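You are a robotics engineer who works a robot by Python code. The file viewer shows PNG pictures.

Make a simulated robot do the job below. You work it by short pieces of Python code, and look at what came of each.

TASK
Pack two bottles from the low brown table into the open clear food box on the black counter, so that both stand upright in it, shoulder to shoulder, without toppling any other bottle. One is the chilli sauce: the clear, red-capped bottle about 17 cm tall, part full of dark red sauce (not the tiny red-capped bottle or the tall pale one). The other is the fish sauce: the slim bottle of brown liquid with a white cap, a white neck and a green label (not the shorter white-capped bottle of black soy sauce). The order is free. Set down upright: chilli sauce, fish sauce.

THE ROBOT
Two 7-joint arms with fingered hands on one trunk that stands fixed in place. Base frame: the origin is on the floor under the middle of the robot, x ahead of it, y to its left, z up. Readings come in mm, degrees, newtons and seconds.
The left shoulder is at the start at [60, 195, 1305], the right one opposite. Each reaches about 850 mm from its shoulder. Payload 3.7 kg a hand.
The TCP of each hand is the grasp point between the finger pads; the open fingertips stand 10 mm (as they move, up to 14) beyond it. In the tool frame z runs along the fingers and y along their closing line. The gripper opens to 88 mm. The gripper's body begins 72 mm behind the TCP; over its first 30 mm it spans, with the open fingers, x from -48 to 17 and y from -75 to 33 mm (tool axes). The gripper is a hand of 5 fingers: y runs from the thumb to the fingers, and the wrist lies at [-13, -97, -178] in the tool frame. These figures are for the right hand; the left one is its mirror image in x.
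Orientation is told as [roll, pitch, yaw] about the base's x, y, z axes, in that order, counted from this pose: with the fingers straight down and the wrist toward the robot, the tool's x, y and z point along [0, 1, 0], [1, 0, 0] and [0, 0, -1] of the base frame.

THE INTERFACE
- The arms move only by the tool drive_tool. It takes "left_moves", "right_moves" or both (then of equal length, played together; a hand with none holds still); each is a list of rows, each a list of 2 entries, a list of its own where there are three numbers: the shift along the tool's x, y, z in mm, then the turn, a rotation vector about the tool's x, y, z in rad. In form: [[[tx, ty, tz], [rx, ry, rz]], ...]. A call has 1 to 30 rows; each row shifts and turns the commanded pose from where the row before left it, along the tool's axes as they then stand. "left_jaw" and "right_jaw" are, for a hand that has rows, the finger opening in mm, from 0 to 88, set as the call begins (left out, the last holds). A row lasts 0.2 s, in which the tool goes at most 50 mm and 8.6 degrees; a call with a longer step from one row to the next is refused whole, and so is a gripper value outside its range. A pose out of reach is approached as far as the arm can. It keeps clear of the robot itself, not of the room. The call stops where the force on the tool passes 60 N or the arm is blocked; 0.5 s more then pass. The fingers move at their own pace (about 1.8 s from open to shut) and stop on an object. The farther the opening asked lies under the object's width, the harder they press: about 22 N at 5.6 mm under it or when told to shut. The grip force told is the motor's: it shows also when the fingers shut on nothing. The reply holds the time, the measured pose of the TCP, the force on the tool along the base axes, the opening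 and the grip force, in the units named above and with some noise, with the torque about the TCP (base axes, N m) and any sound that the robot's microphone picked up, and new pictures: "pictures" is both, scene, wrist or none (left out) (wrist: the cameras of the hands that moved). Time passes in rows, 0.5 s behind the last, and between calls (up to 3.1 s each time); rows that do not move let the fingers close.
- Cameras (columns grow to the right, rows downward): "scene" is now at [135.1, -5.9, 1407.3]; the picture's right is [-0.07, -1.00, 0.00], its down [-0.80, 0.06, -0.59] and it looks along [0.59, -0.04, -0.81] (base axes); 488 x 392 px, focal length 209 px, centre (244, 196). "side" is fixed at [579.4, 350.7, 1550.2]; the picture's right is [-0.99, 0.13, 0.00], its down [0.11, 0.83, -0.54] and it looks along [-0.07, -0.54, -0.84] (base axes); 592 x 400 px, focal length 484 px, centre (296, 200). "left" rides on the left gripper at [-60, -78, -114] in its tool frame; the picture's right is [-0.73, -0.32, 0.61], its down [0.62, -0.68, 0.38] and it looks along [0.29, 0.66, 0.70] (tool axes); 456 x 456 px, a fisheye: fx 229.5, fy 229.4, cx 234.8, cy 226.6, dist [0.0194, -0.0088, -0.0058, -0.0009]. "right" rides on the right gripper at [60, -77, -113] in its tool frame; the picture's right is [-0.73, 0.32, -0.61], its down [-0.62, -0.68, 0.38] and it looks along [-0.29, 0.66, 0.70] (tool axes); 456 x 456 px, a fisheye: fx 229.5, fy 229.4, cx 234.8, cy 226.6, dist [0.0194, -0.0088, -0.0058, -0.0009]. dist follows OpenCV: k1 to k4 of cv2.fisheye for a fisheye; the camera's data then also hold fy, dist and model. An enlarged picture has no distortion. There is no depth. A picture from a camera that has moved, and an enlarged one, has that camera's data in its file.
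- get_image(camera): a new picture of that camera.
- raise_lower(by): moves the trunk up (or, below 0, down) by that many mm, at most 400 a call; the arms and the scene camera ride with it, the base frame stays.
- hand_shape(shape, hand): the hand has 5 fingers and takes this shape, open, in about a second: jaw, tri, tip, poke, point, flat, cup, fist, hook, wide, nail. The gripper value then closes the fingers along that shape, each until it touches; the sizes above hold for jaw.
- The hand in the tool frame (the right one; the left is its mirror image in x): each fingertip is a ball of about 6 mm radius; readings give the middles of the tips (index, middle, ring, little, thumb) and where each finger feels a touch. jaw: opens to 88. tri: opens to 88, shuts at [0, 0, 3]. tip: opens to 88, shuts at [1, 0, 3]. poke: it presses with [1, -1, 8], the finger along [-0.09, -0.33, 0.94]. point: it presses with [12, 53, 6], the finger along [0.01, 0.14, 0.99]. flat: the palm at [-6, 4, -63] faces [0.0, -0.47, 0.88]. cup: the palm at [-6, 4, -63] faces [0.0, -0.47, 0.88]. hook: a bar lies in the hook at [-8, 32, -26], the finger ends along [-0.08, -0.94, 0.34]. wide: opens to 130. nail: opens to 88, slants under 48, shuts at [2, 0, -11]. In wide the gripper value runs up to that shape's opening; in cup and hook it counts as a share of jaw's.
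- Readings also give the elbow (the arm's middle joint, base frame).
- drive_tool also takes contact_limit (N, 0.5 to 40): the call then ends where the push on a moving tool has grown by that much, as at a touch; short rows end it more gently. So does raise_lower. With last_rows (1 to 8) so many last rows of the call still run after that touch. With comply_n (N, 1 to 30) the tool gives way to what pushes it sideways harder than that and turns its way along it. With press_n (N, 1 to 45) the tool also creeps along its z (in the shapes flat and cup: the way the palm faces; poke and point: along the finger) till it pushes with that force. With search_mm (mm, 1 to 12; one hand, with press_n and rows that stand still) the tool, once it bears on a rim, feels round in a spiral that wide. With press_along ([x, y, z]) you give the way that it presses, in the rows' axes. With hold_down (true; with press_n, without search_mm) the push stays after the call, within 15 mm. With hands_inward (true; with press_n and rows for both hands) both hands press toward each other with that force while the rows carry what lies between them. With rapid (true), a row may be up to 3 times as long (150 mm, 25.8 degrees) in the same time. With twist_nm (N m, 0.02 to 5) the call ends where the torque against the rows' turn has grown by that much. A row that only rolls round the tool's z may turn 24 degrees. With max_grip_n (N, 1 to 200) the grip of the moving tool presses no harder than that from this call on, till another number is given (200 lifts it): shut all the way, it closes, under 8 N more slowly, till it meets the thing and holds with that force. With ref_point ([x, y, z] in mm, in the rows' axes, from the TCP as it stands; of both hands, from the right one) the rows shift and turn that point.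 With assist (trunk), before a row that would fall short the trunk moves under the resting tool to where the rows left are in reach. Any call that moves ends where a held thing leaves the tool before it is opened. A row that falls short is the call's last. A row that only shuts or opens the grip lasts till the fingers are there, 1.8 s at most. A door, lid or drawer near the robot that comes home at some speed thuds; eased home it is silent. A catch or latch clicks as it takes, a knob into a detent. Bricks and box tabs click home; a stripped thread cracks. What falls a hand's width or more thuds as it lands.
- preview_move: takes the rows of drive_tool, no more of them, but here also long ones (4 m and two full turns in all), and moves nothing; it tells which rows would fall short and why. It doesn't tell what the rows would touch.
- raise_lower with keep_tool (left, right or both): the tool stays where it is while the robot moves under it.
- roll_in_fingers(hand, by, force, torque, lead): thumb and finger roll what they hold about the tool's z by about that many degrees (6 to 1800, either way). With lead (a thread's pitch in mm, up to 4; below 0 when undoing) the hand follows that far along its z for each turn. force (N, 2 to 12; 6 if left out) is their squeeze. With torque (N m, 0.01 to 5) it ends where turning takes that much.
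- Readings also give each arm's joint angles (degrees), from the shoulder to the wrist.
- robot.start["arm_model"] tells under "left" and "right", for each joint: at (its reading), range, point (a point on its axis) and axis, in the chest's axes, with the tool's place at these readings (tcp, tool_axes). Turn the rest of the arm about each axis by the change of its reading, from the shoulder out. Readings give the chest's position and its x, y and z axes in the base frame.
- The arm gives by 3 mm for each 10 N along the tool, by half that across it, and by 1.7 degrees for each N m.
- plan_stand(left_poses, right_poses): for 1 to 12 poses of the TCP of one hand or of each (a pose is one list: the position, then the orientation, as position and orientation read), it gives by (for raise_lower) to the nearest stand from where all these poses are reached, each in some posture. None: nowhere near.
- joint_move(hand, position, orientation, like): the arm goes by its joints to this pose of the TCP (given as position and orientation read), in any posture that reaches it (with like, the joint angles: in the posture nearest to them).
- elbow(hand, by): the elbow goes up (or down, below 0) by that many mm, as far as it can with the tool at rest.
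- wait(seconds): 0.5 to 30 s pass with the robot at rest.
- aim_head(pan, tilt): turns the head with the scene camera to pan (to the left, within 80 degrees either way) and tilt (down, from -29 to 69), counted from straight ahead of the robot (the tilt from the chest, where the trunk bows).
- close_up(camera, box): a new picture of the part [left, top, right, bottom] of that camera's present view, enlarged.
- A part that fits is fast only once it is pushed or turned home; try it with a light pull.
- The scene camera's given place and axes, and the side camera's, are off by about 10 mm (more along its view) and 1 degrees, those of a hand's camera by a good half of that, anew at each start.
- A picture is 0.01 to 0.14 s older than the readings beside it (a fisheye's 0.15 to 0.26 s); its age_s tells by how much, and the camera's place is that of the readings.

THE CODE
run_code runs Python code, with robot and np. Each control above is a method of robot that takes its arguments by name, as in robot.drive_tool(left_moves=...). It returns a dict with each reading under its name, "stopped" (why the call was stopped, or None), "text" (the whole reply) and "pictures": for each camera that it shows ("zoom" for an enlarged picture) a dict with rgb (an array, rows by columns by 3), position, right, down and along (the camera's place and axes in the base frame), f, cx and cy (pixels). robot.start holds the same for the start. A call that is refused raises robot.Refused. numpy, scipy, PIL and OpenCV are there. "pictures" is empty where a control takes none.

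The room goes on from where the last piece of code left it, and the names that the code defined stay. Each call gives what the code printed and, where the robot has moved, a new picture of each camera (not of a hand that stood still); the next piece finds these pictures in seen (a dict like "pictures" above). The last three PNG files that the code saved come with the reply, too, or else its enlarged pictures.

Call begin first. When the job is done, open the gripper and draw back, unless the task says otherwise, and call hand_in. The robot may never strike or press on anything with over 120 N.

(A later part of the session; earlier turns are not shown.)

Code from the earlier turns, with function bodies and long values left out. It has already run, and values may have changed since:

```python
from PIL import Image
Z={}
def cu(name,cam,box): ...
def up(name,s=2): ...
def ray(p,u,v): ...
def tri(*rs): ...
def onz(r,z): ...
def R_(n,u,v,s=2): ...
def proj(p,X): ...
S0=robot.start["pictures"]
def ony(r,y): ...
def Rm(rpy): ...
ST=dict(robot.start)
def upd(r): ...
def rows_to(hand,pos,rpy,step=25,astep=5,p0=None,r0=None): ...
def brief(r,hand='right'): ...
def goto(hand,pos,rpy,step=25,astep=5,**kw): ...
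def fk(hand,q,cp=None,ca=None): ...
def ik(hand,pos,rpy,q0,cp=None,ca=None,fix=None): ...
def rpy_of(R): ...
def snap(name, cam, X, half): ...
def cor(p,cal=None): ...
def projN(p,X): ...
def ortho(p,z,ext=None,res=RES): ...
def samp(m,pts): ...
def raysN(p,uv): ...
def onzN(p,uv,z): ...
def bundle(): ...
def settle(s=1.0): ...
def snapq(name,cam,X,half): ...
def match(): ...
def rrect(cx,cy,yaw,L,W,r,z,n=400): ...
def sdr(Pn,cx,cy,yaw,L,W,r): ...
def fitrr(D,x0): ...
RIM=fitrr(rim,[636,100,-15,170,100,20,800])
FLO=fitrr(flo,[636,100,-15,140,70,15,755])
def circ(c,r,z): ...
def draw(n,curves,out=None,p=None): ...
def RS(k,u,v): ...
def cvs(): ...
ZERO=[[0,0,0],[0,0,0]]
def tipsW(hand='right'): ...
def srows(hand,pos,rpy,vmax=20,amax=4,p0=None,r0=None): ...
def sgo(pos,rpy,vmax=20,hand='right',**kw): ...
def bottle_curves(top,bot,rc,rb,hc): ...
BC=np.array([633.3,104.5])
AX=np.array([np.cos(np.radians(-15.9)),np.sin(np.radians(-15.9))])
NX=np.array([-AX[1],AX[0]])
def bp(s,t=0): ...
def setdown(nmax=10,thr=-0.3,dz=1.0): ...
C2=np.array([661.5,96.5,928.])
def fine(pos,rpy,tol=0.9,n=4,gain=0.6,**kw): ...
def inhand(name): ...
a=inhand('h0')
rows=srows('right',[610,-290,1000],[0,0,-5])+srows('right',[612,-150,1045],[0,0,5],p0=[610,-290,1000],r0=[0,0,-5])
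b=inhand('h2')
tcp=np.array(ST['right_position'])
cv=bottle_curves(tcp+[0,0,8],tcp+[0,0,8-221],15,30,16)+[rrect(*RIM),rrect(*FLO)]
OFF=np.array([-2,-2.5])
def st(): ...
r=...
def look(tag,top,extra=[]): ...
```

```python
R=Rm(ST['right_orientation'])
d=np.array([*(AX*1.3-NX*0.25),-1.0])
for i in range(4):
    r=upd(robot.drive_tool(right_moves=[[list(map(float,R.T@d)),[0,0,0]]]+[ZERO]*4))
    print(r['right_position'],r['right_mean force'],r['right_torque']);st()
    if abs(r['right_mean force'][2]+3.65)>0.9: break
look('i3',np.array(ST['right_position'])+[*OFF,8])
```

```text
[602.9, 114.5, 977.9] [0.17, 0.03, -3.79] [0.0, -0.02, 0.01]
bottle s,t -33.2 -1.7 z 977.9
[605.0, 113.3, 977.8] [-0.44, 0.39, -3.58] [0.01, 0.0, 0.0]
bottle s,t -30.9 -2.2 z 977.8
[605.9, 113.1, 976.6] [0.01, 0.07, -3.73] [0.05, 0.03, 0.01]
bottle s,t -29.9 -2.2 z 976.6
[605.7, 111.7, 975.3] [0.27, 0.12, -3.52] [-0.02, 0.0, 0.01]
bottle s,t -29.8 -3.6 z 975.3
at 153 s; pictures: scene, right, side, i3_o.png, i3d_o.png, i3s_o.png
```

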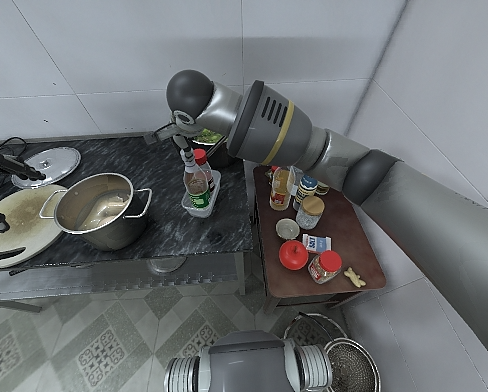

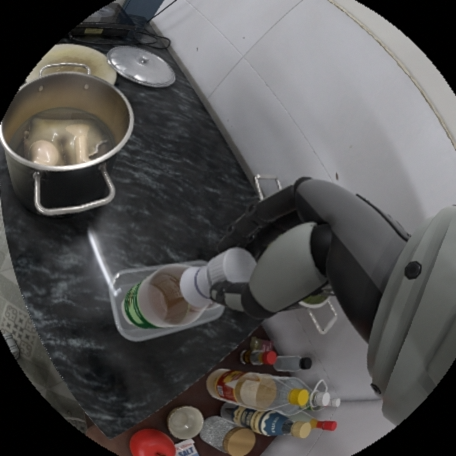

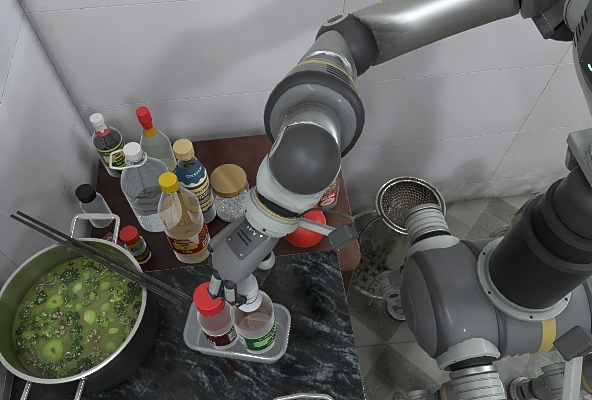

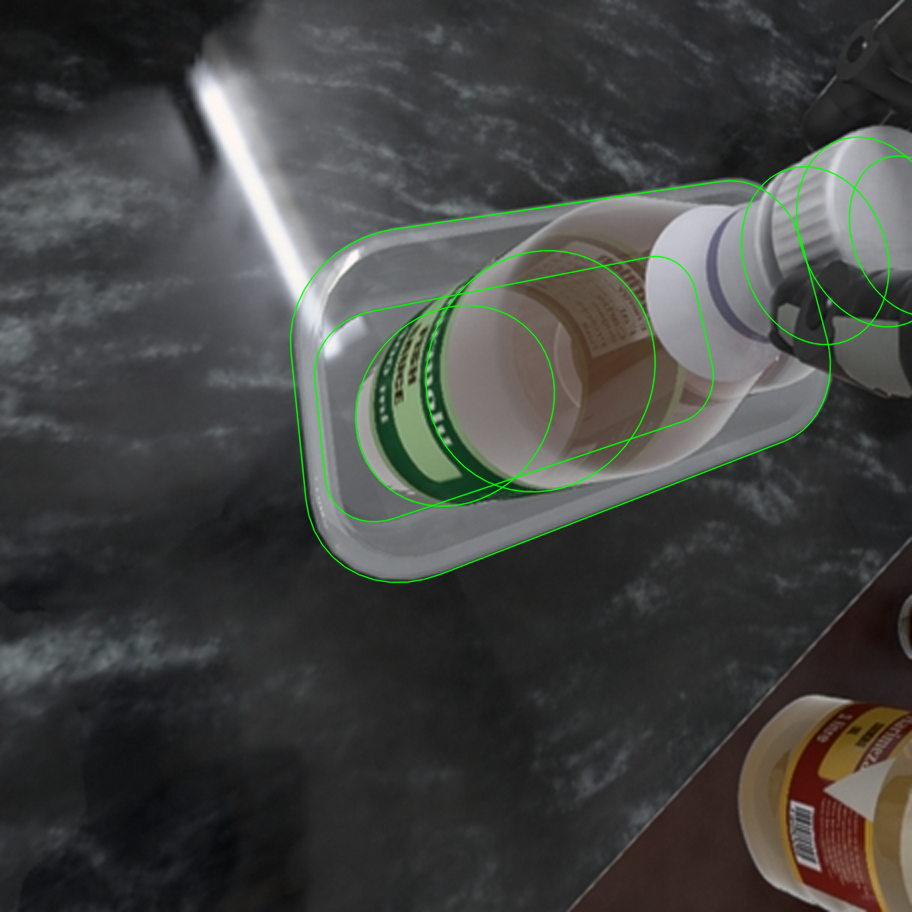

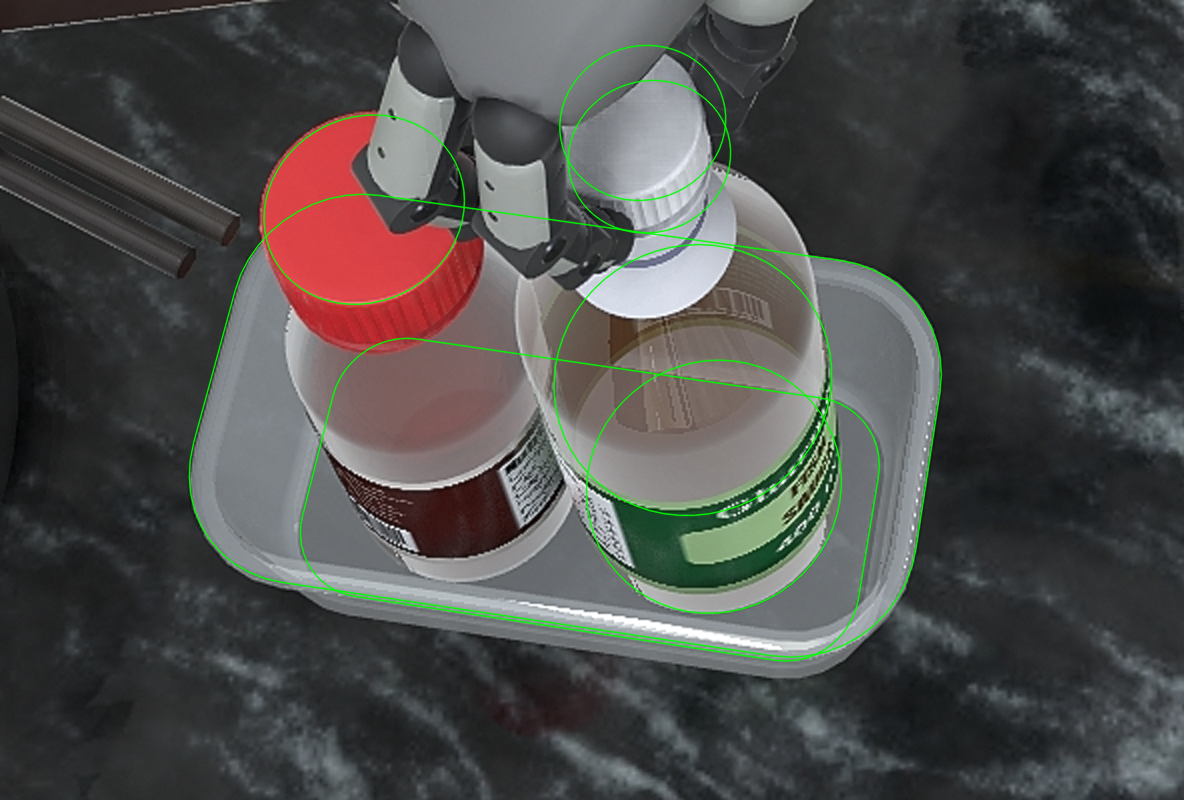

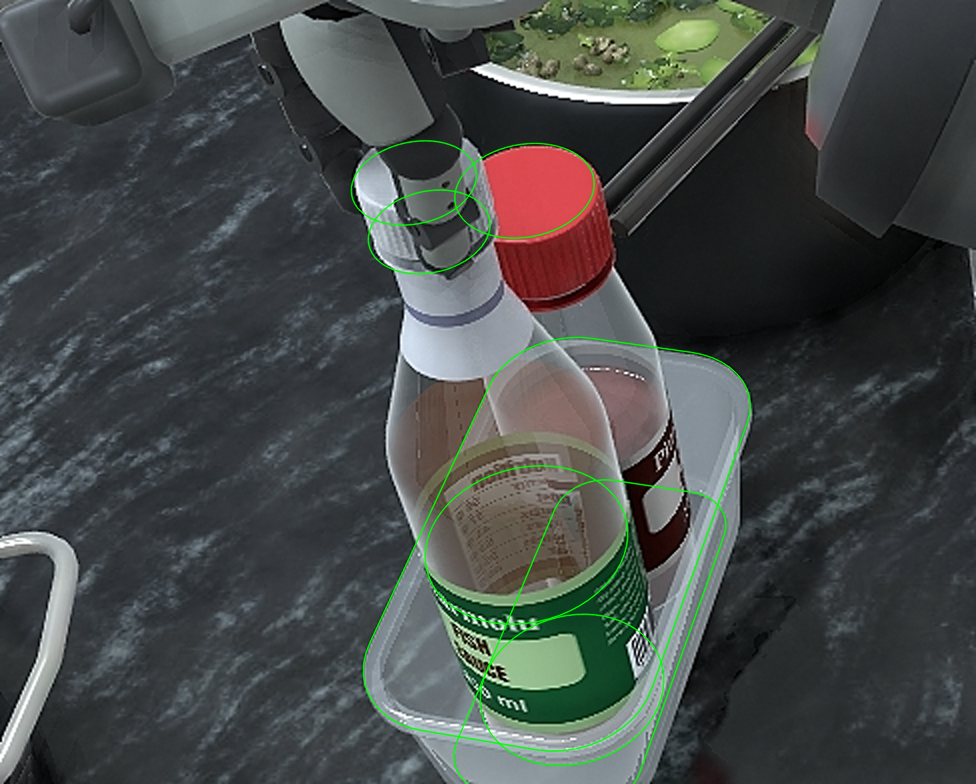

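```python
R=Rm(ST['right_orientation'])
d=np.array([*(NX*2.0-AX*0.3),0])
r=upd(robot.drive_tool(right_moves=[[list(map(float,R.T@d/2)),[0,0,0]]]*2+[ZERO]*3));print(r['right_position'],r['right_mean force']);st()
r=setdown(12,thr=-0.5);st();print(r['right_fingertips'],r.get('right_touch'),r['right_torque'])
look('i4',np.array(ST['right_position'])+[*OFF,8])
```

```text
[607.1, 113.7, 975.9] [-0.55, -0.13, -3.79]
bottle s,t -29.0 -1.3 z 975.9
[607.1, 113.7, 975.9] [-0.14, -0.12, -3.69] None
[607.3, 114.6, 974.3] [0.2, 0.06, -3.59] None
[606.1, 113.9, 972.6] [0.24, 0.51, -3.21] None
[606.1, 113.9, 972.6] [-0.13, -0.25, -3.66] None
[607.3, 114.7, 971.7] [0.16, -0.12, -3.66] None
[607.7, 113.6, 970.2] [-0.11, 0.37, -3.77] None
[605.4, 115.8, 968.6] [0.03, 0.05, -3.9] None
[605.2, 115.0, 968.3] [0.35, -0.22, -1.94] None
[605.3, 115.0, 968.3] [-0.07, 0.23, -2.32] None
[605.5, 115.1, 968.0] [-0.13, 0.06, -0.59] None
[606.8, 114.7, 967.7] [-0.46, 0.0, 2.11] None
bottle s,t -29.5 -0.4 z 967.7
[[7.2, 12.8, 3.1], [-8.1, 16.5, 3.0], [-21.3, -4.0, -54.7], [-30.4, -4.3, -60.3], [0.0, -17.7, 2.0]] [[6.0, 11.3, 2.4], [-7.6, 13.8, 2.5], None, None, [-1.4, -14.9, 1.9]] [-0.03, -0.01, -0.04]
at 166 s; pictures: scene, right, side, i4_o.png, i4d_o.png, i4s_o.png
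```

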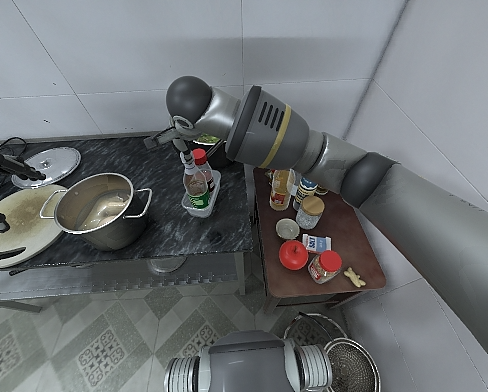

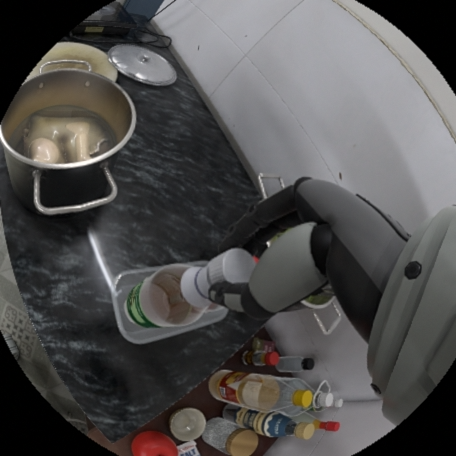

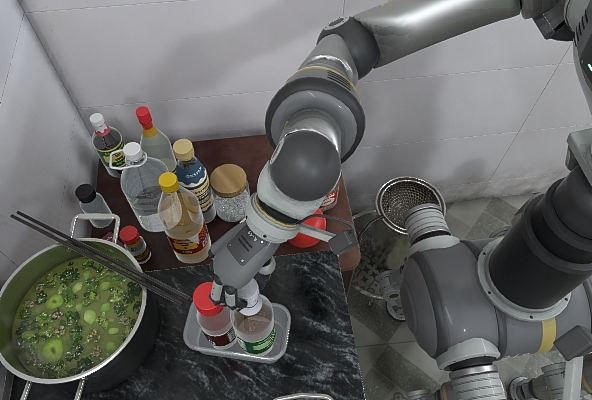

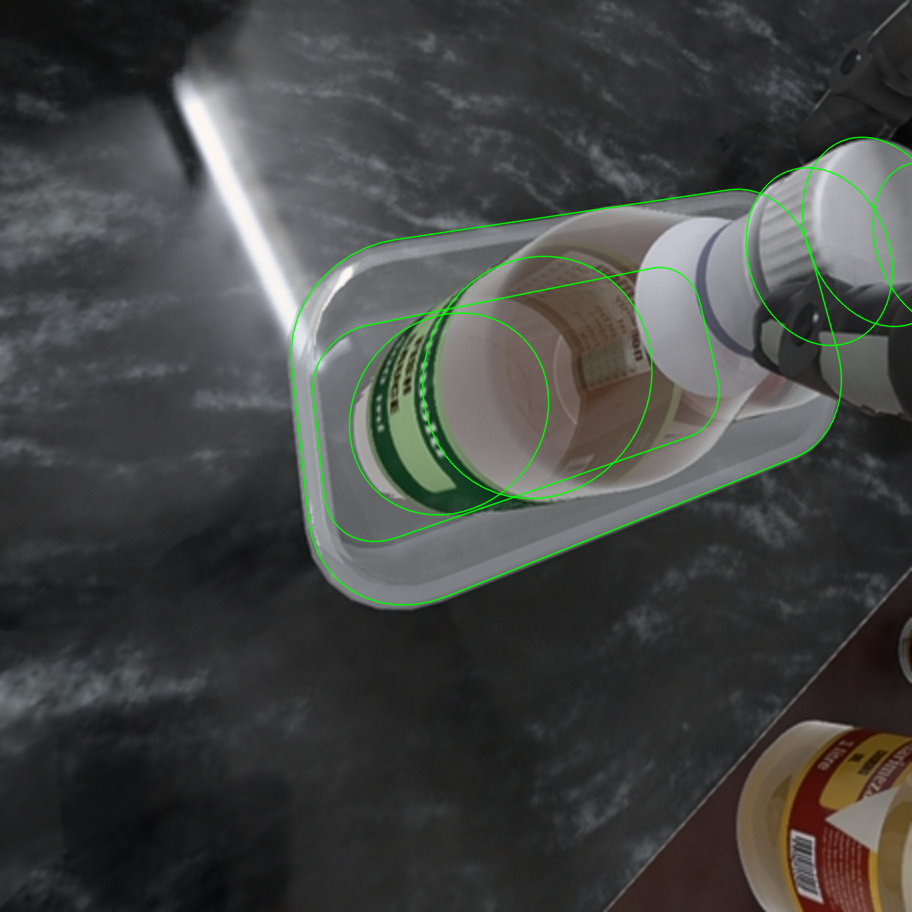

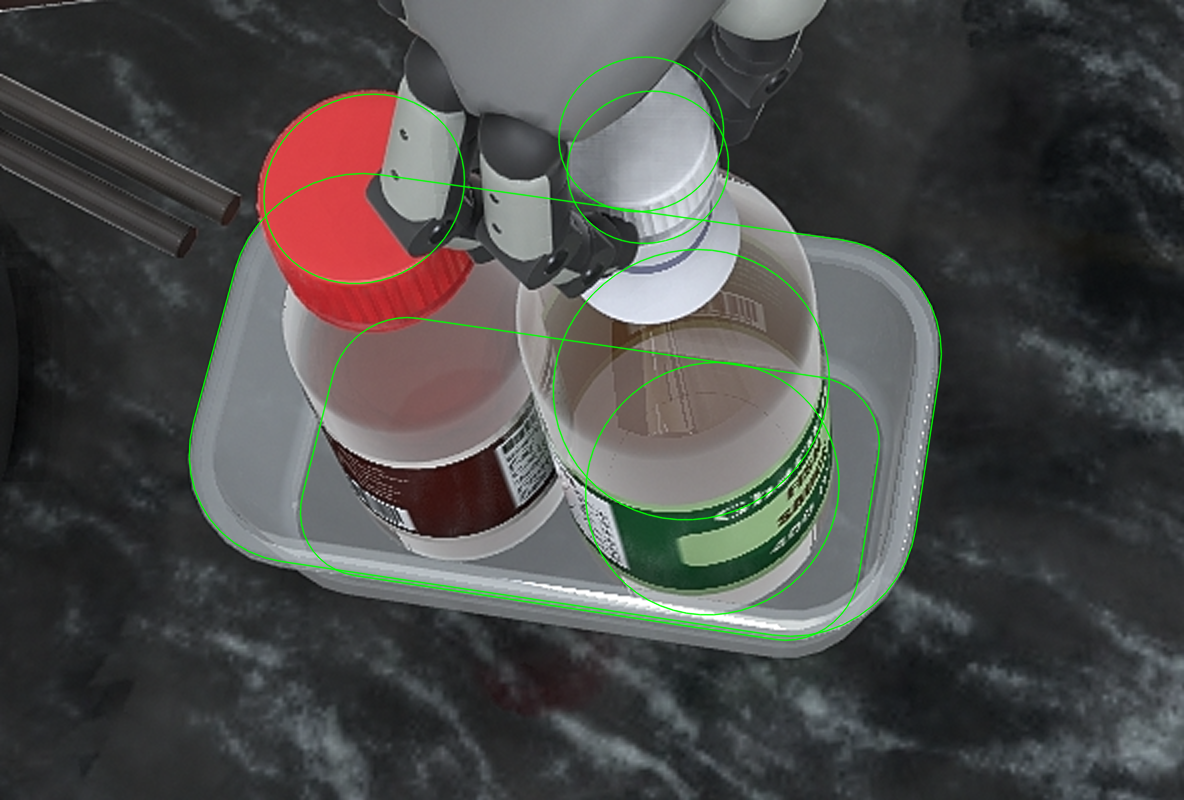

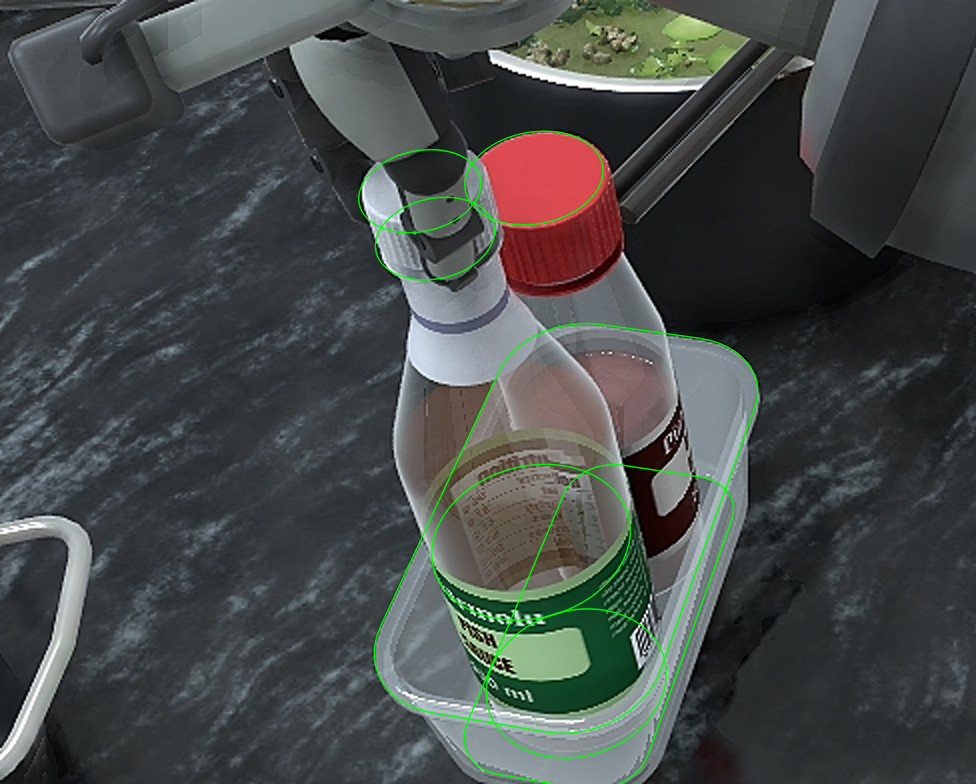

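```python
r=upd(robot.drive_tool(right_moves=[ZERO]*4,right_jaw=0,max_grip_n=5));brief(r)
r=upd(robot.drive_tool(right_moves=[ZERO]*4,right_jaw=36));brief(r)
r=upd(robot.drive_tool(right_moves=[ZERO]*3,right_jaw=54));brief(r);print(r.get('right_touch'))
brief(settle());print(tipsW().round(0))
snap('j1d','side',np.array([625,108,880.]),85)
```

```text
t 167.5 stop None | {'position': [606.7, 114.8, 968.0], 'orientation': [-0.2, -0.3, 29.9], 'wrist_force': [0.0, -0.6, 3.2], 'mean force': [-0.03, 0.41, 2.4], 'torque': [-0.01, -0.02, -0.03], 'gripper_width': 20.6, 'grip_force': 5.0, 'joint angles': [75.8, 8.9, -65.1, 94.2, 36.6, -82.1, 41.4], 'elbow': [418.6, -219.7, 1056.0], "right joints allow a turn about the tool's z of": [120.0, -120.0]}
t 170.7 stop None | {'position': [605.9, 114.9, 969.3], 'orientation': [-0.2, -0.3, 30.0], 'wrist_force': [0.2, -0.1, -0.1], 'mean force': [-0.11, 0.02, -0.35], 'torque': [-0.01, -0.01, 0.04], 'gripper_width': 37.4, 'grip_force': 0.1, 'joint angles': [75.9, 8.9, -65.0, 94.3, 36.7, -82.3, 41.3], 'elbow': [422.2, -219.7, 1053.3], "right joints allow a turn about the tool's z of": [120.0, -120.0]}
t 172.1 stop None | {'position': [605.9, 114.9, 969.3], 'orientation': [-0.2, -0.3, 30.0], 'wrist_force': [-0.5, 0.0, 0.2], 'mean force': [0.13, -0.06, -0.12], 'torque': [-0.03, 0.03, -0.01], 'gripper_width': 51.7, 'grip_force': 0.0, 'joint angles': [75.9, 8.9, -65.0, 94.3, 36.7, -82.3, 41.3], 'elbow': [422.2, -219.7, 1053.3], "right joints allow a turn about the tool's z of": [120.0, -120.0]}
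None
t 173.1 stop None | {'position': [605.9, 114.9, 969.3], 'orientation': [-0.2, -0.3, 30.0], 'wrist_force': [0.5, 0.0, 0.0], 'mean force': [0.0, 0.03, -0.06], 'torque': [0.01, 0.0, -0.01], 'gripper_width': 51.7, 'grip_force': 0.1, 'joint angles': [75.9, 8.9, -65.0, 94.3, 36.7, -82.3, 41.3], 'elbow': [422.2, -219.7, 1053.3]}
[[ 630.  138.  967.]
 [ 639.  123.  967.]
 [ 610.   93. 1016.]
 [ 615.   84. 1022.]
 [ 578.   99.  967.]]
at 173 s; pictures: scene, right, side, j1d.png
```

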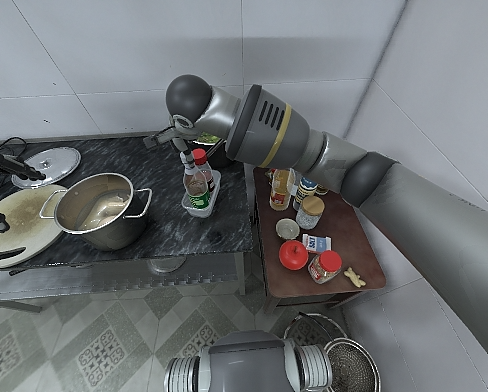

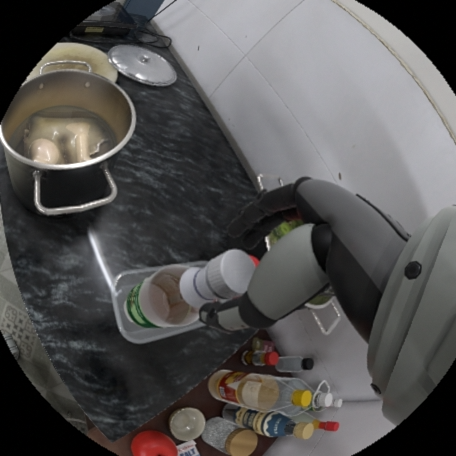

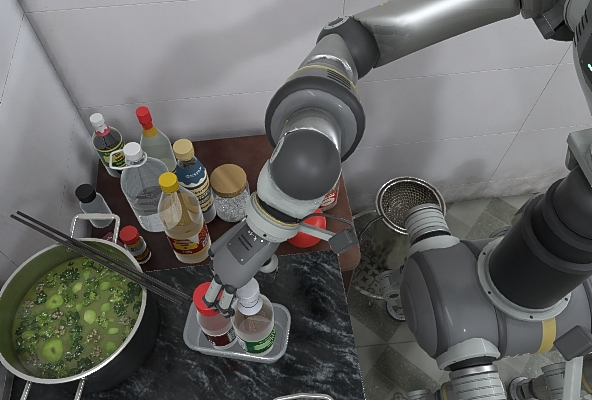

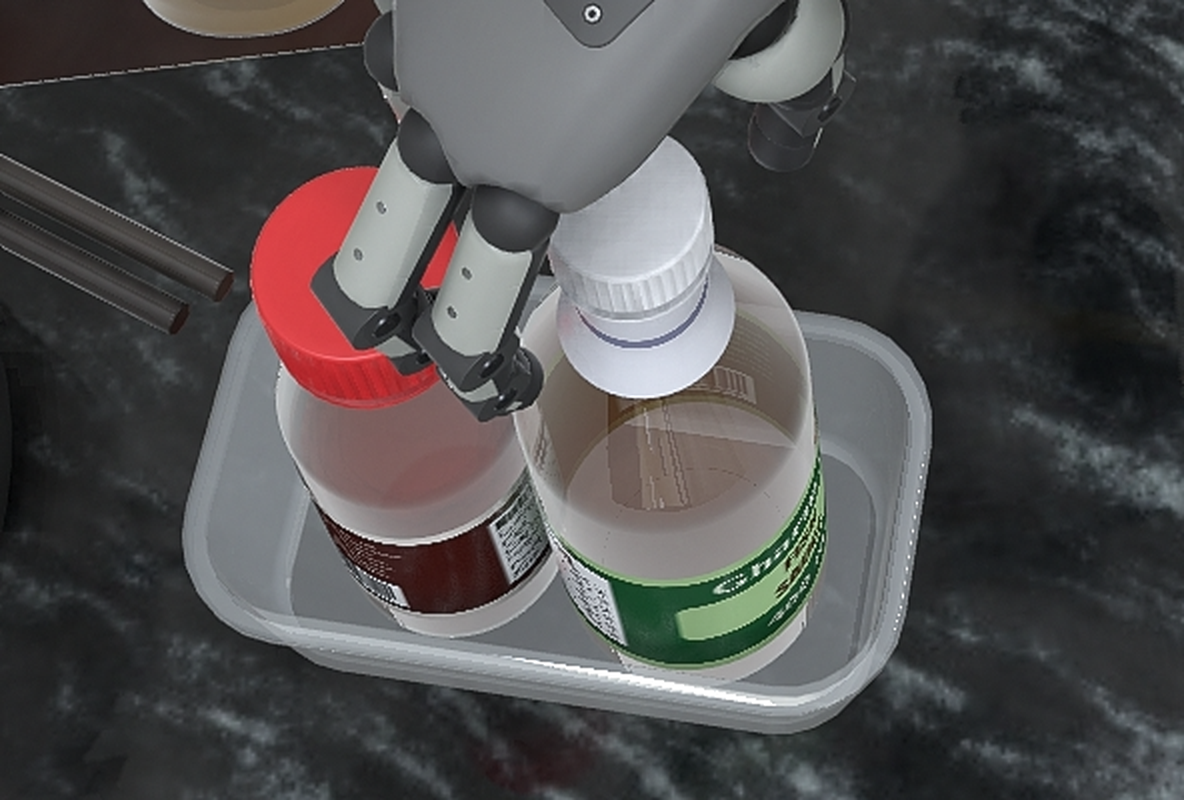

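```python
r=upd(robot.drive_tool(right_moves=[[[0,0,-6],[0,0,0]]]*12,contact_limit=4));brief(r)
assert not r['stopped']
r=upd(robot.drive_tool(right_moves=[ZERO],right_jaw=88))
r=sgo([600,-40,1040],[0,0,25],vmax=25)
r=upd(robot.elbow(hand='right',by=-50));brief(r)
r=sgo([610,-170,960],[0,0,25],vmax=25)
brief(settle())
F2=np.array([605.5,112.2,976.]);C2=np.array([662,96.3,928.])
snap('k1','right',np.array([633,104,860.]),75)
snap('k1d','side',np.array([630,104,860.]),85)
snap('k1s','scene',np.array([630,104,860.]),50)
cv=bottle_curves(F2,F2+[0,0,-221],15,30,16)+bottle_curves(C2,C2+[0,0,-173],19.5,27,24)+[rrect(*RIM)]
for n in ['k1','k1d','k1s']:draw(n,cv)
```

```text
t 176.5 stop None | {'position': [605.3, 113.3, 1037.8], 'orientation': [-0.2, -0.3, 30.0], 'wrist_force': [0.0, 0.2, 0.4], 'torque': [0.0, -0.03, -0.01], 'gripper_width': 51.7, 'grip_force': 0.0, 'joint angles': [81.7, 7.3, -60.6, 95.2, 41.5, -89.2, 40.6], 'elbow': [436.1, -212.1, 1086.5], "right joints allow a turn about the tool's z of": [120.0, -120.0]}
t 180.1 stop None | {'position': [602.3, -39.6, 1040.4], 'orientation': [-0.1, 0.2, 25.3], 'wrist_force': [0.8, -0.3, 0.0], 'torque': [-0.02, -0.01, 0.03], 'gripper_width': 86.3, 'grip_force': 0.1, 'joint angles': [76.2, 29.2, -52.2, 111.1, 48.8, -90.8, 37.5], 'elbow': [398.8, -338.1, 1078.6], "right joints allow a turn about the tool's z of": [140.0, -190.0]}
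  touch None
t 180.9 stop None | {'position': [602.0, -39.1, 1040.6], 'orientation': [0.0, 0.2, 25.4], 'wrist_force': [-0.1, 0.0, 0.3], 'torque': [-0.03, 0.0, -0.01], 'gripper_width': 86.3, 'grip_force': 0.1, 'joint angles': [66.9, 20.9, -39.0, 111.2, 40.2, -99.8, 28.4], 'elbow': [387.0, -294.8, 1025.3]}
t 183.3 stop None | {'position': [609.5, -169.4, 960.9], 'orientation': [-0.1, 0.2, 24.9], 'wrist_force': [-1.2, 0.5, 1.3], 'torque': [0.01, 0.02, 0.0], 'gripper_width': 86.3, 'grip_force': 0.1, 'joint angles': [51.4, 38.5, -29.9, 111.5, 46.3, -83.9, 15.6], 'elbow': [309.1, -389.3, 1001.9], "right joints allow a turn about the tool's z of": [60.0, -190.0]}
  touch None
t 184.3 stop None | {'position': [609.6, -169.3, 961.0], 'orientation': [-0.1, 0.2, 24.8], 'wrist_force': [0.6, 0.4, 0.9], 'mean force': [-0.09, 0.25, 0.2], 'torque': [0.02, 0.03, -0.03], 'gripper_width': 86.3, 'grip_force': 0.1, 'joint angles': [51.5, 38.4, -30.0, 111.5, 46.2, -83.9, 15.6], 'elbow': [309.1, -389.3, 1001.9]}
at 184 s; pictures: scene, right, side, k1_o.png, k1d_o.png, k1s_o.png
```

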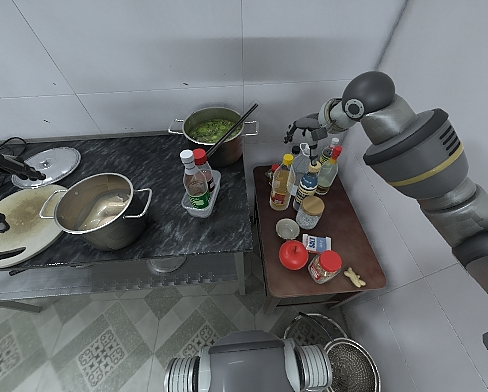

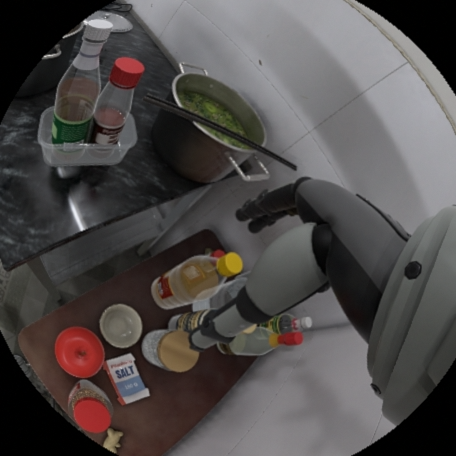

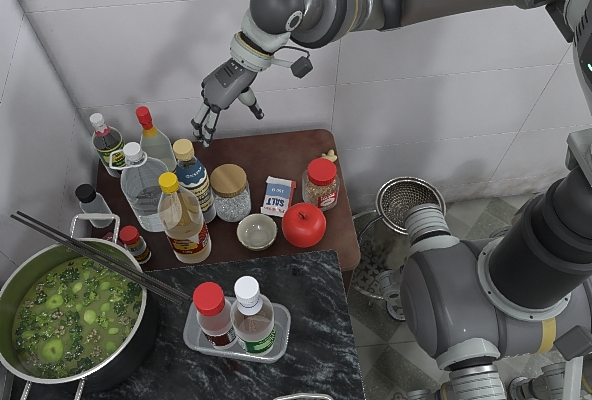

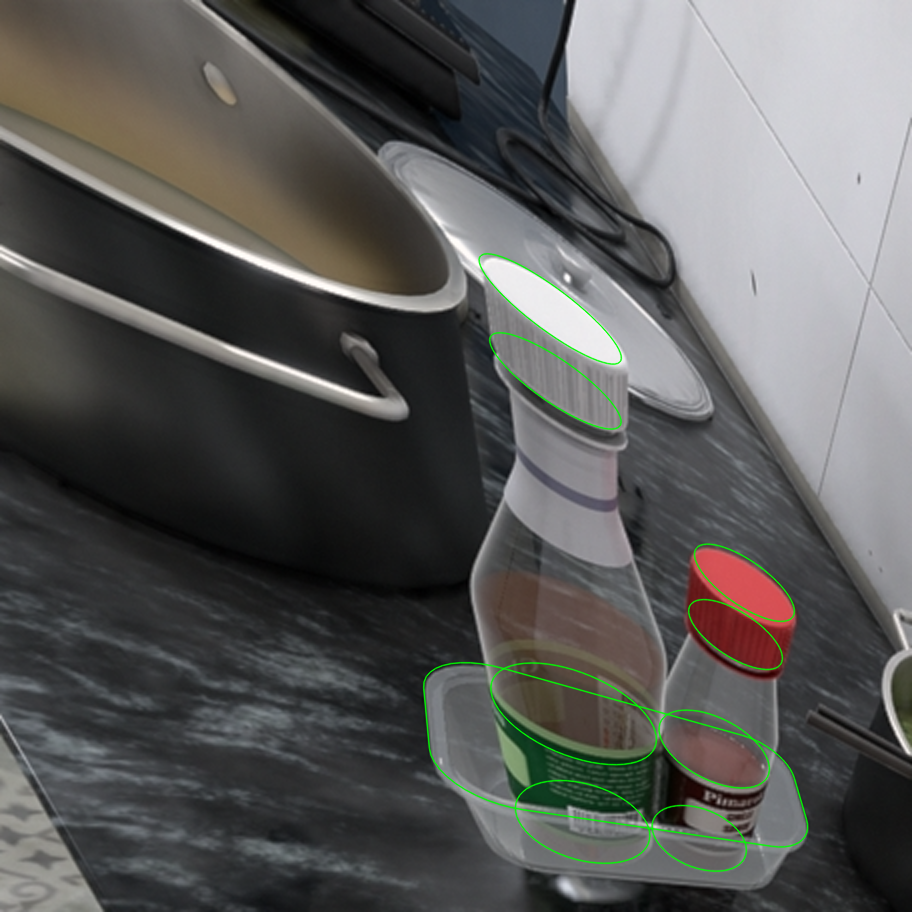

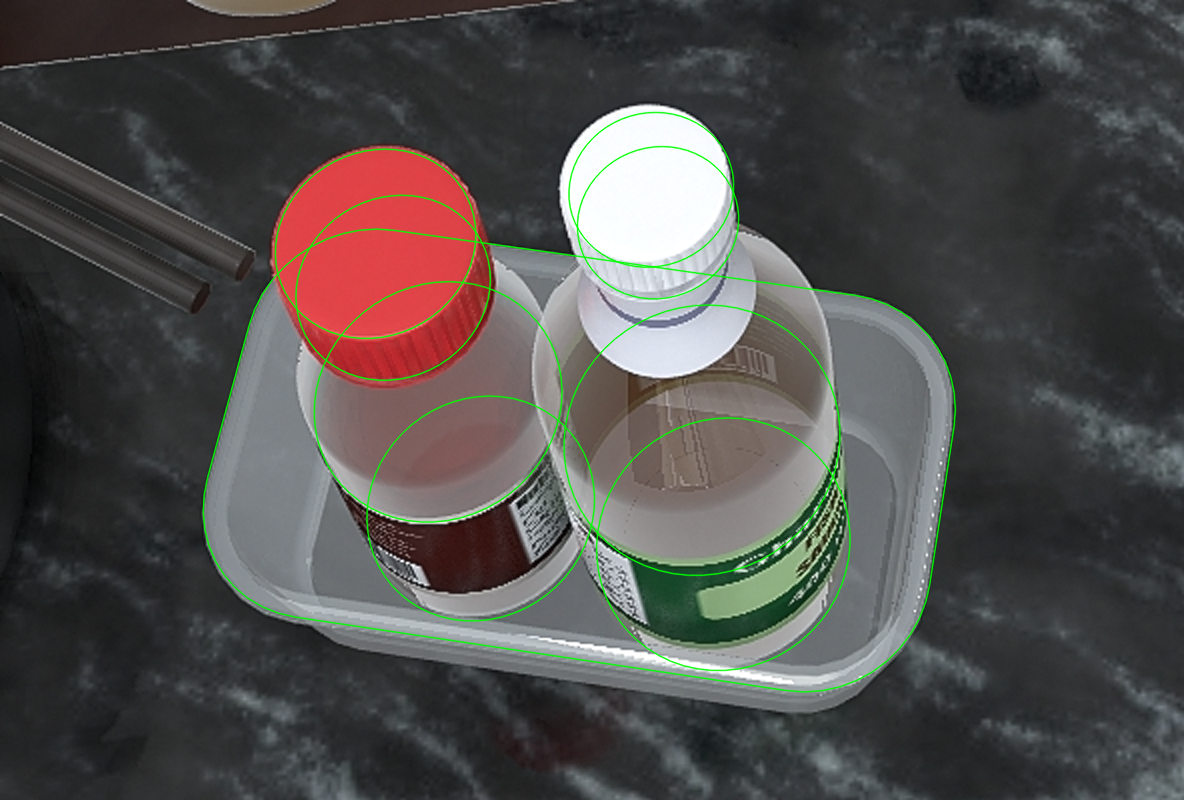

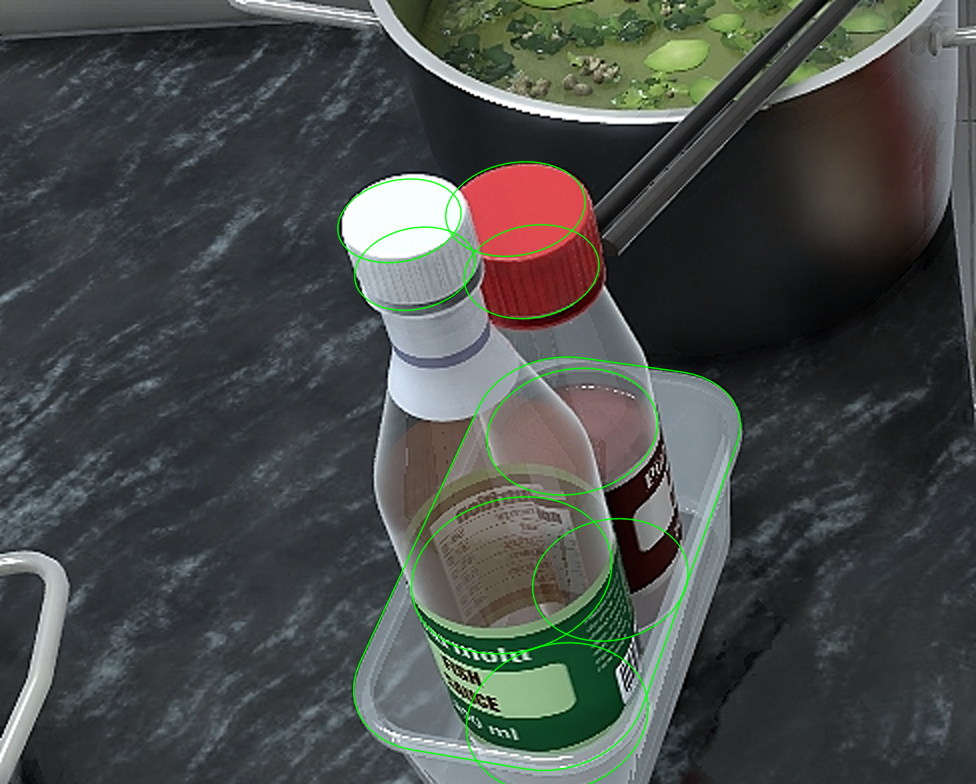

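```python
r=sgo([560,-200,1010],[0,0,10],vmax=20)
r=settle(4);brief(r);print([k for k in r if 'sound' in k or 'hear' in k])
snap('m1','right',np.array([635,104,830.]),38)
z=cu('d1e','side',[70,90,350,280])
a=Z['d1']['rgb'];b=z['rgb']
Image.fromarray(np.vstack([a,b])).save('cmp.png')
s=robot.get_image(camera='side')['pictures']['side']['rgb']
df=np.abs(s.astype(int)-S0['side']['rgb'].astype(int)).max(2).clip(0,85)*3
Image.fromarray(df.astype(np.uint8)).resize((1184,800)).save('diff.png')
up('m1')
```

```text
t 185.9 stop None | {'position': [559.8, -198.3, 1008.2], 'orientation': [-0.1, -0.5, 10.2], 'wrist_force': [1.1, 0.5, 0.2], 'torque': [0.04, 0.01, -0.01], 'gripper_width': 86.3, 'grip_force': 0.0, 'joint angles': [49.7, 43.5, -24.2, 126.0, 43.5, -96.3, 33.4], 'elbow': [291.2, -414.2, 1016.0], "right joints allow a turn about the tool's z of": [120.0, -210.0]}
  touch None
t 189.9 stop None | {'position': [559.9, -198.1, 1008.1], 'orientation': [-0.1, -0.4, 10.2], 'wrist_force': [-0.5, 0.1, -0.9], 'mean force': [0.07, 0.04, -0.03], 'torque': [-0.01, 0.03, 0.0], 'gripper_width': 86.3, 'grip_force': 0.0, 'joint angles': [49.7, 43.4, -24.3, 125.9, 43.5, -96.3, 33.4], 'elbow': [291.2, -414.2, 1016.0]}
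[]
d1e (400, 592, 3) {'position': array([ 579.4,  350.7, 1550.2]), 'right': array([-0.9915,  0.1305,  0.    ]), 'down': array([ 0.1097,  0.8333, -0.5418]), 'along': array([-0.0707, -0.5372, -0.8405]), 'f': 1020.0, 'cx': 477.1, 'cy': 231.6, 'age_s': 0.054}
at 190 s; pictures: scene, right, side, cmp.png, diff.png, m1.png
```

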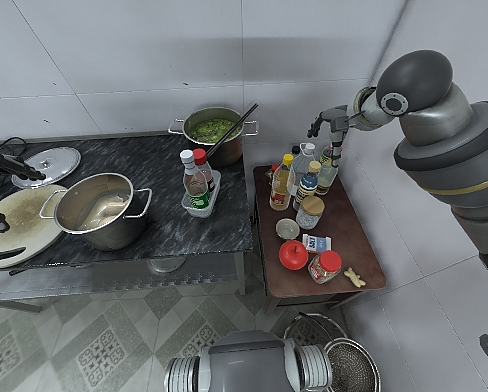

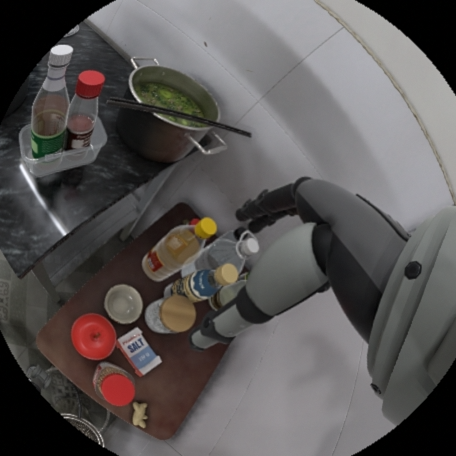

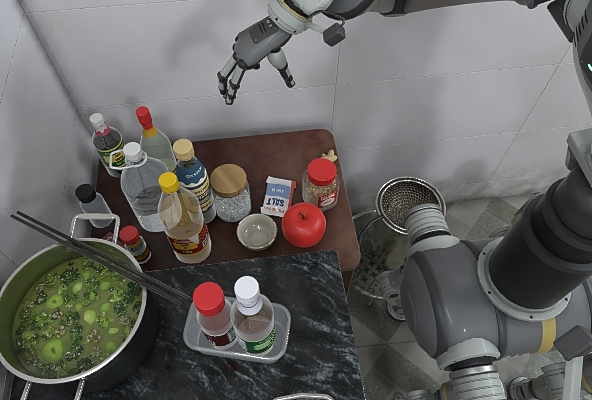

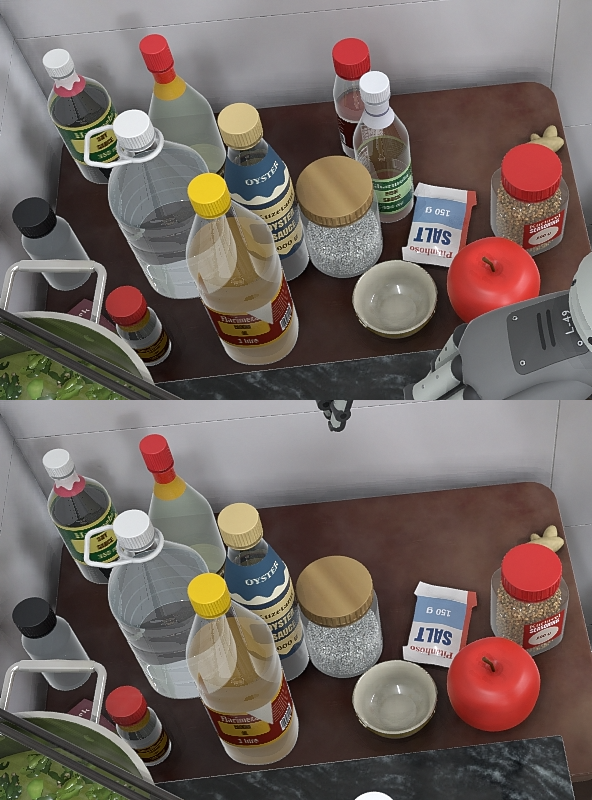

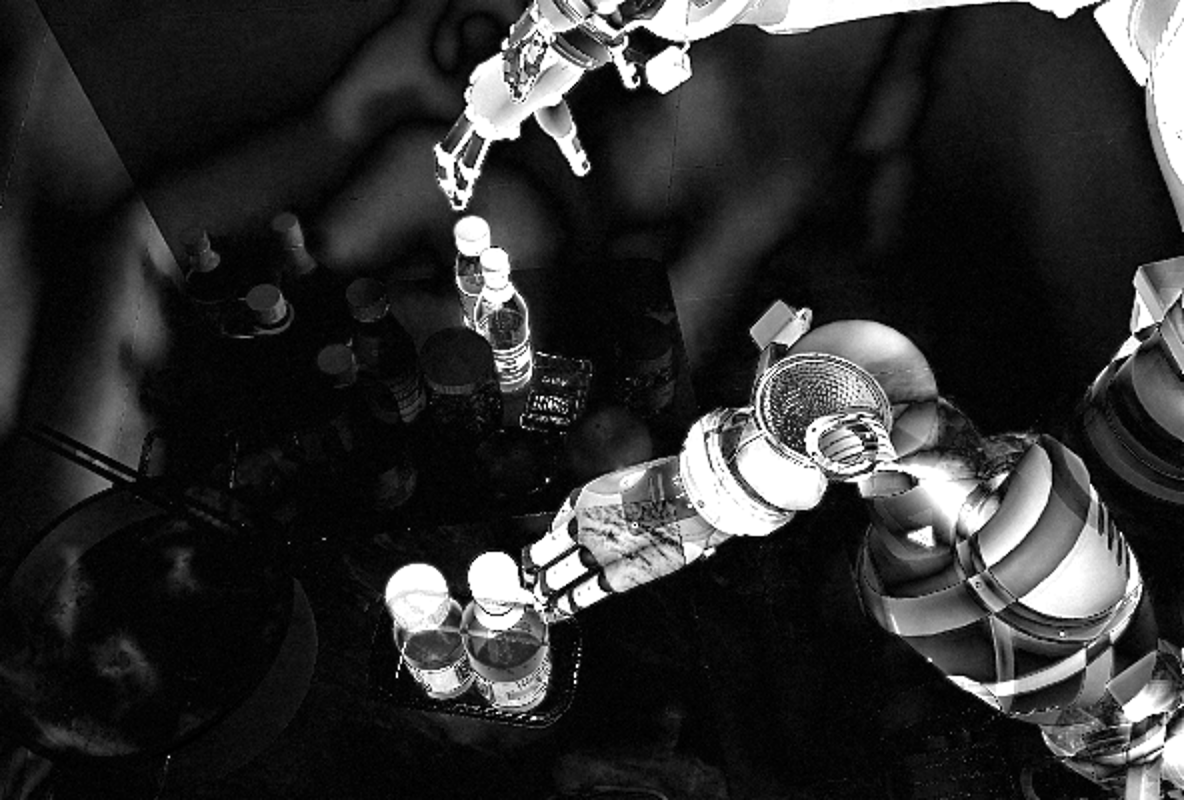

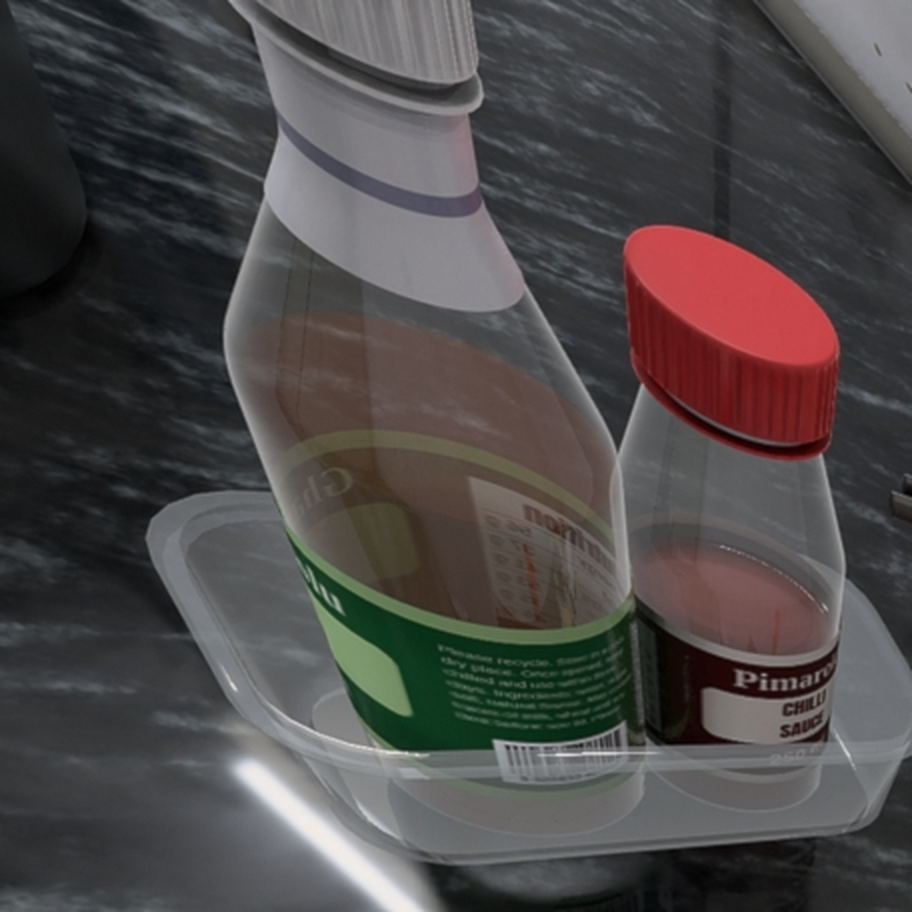

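Request:
hand_in()

```text
Handed in.
```

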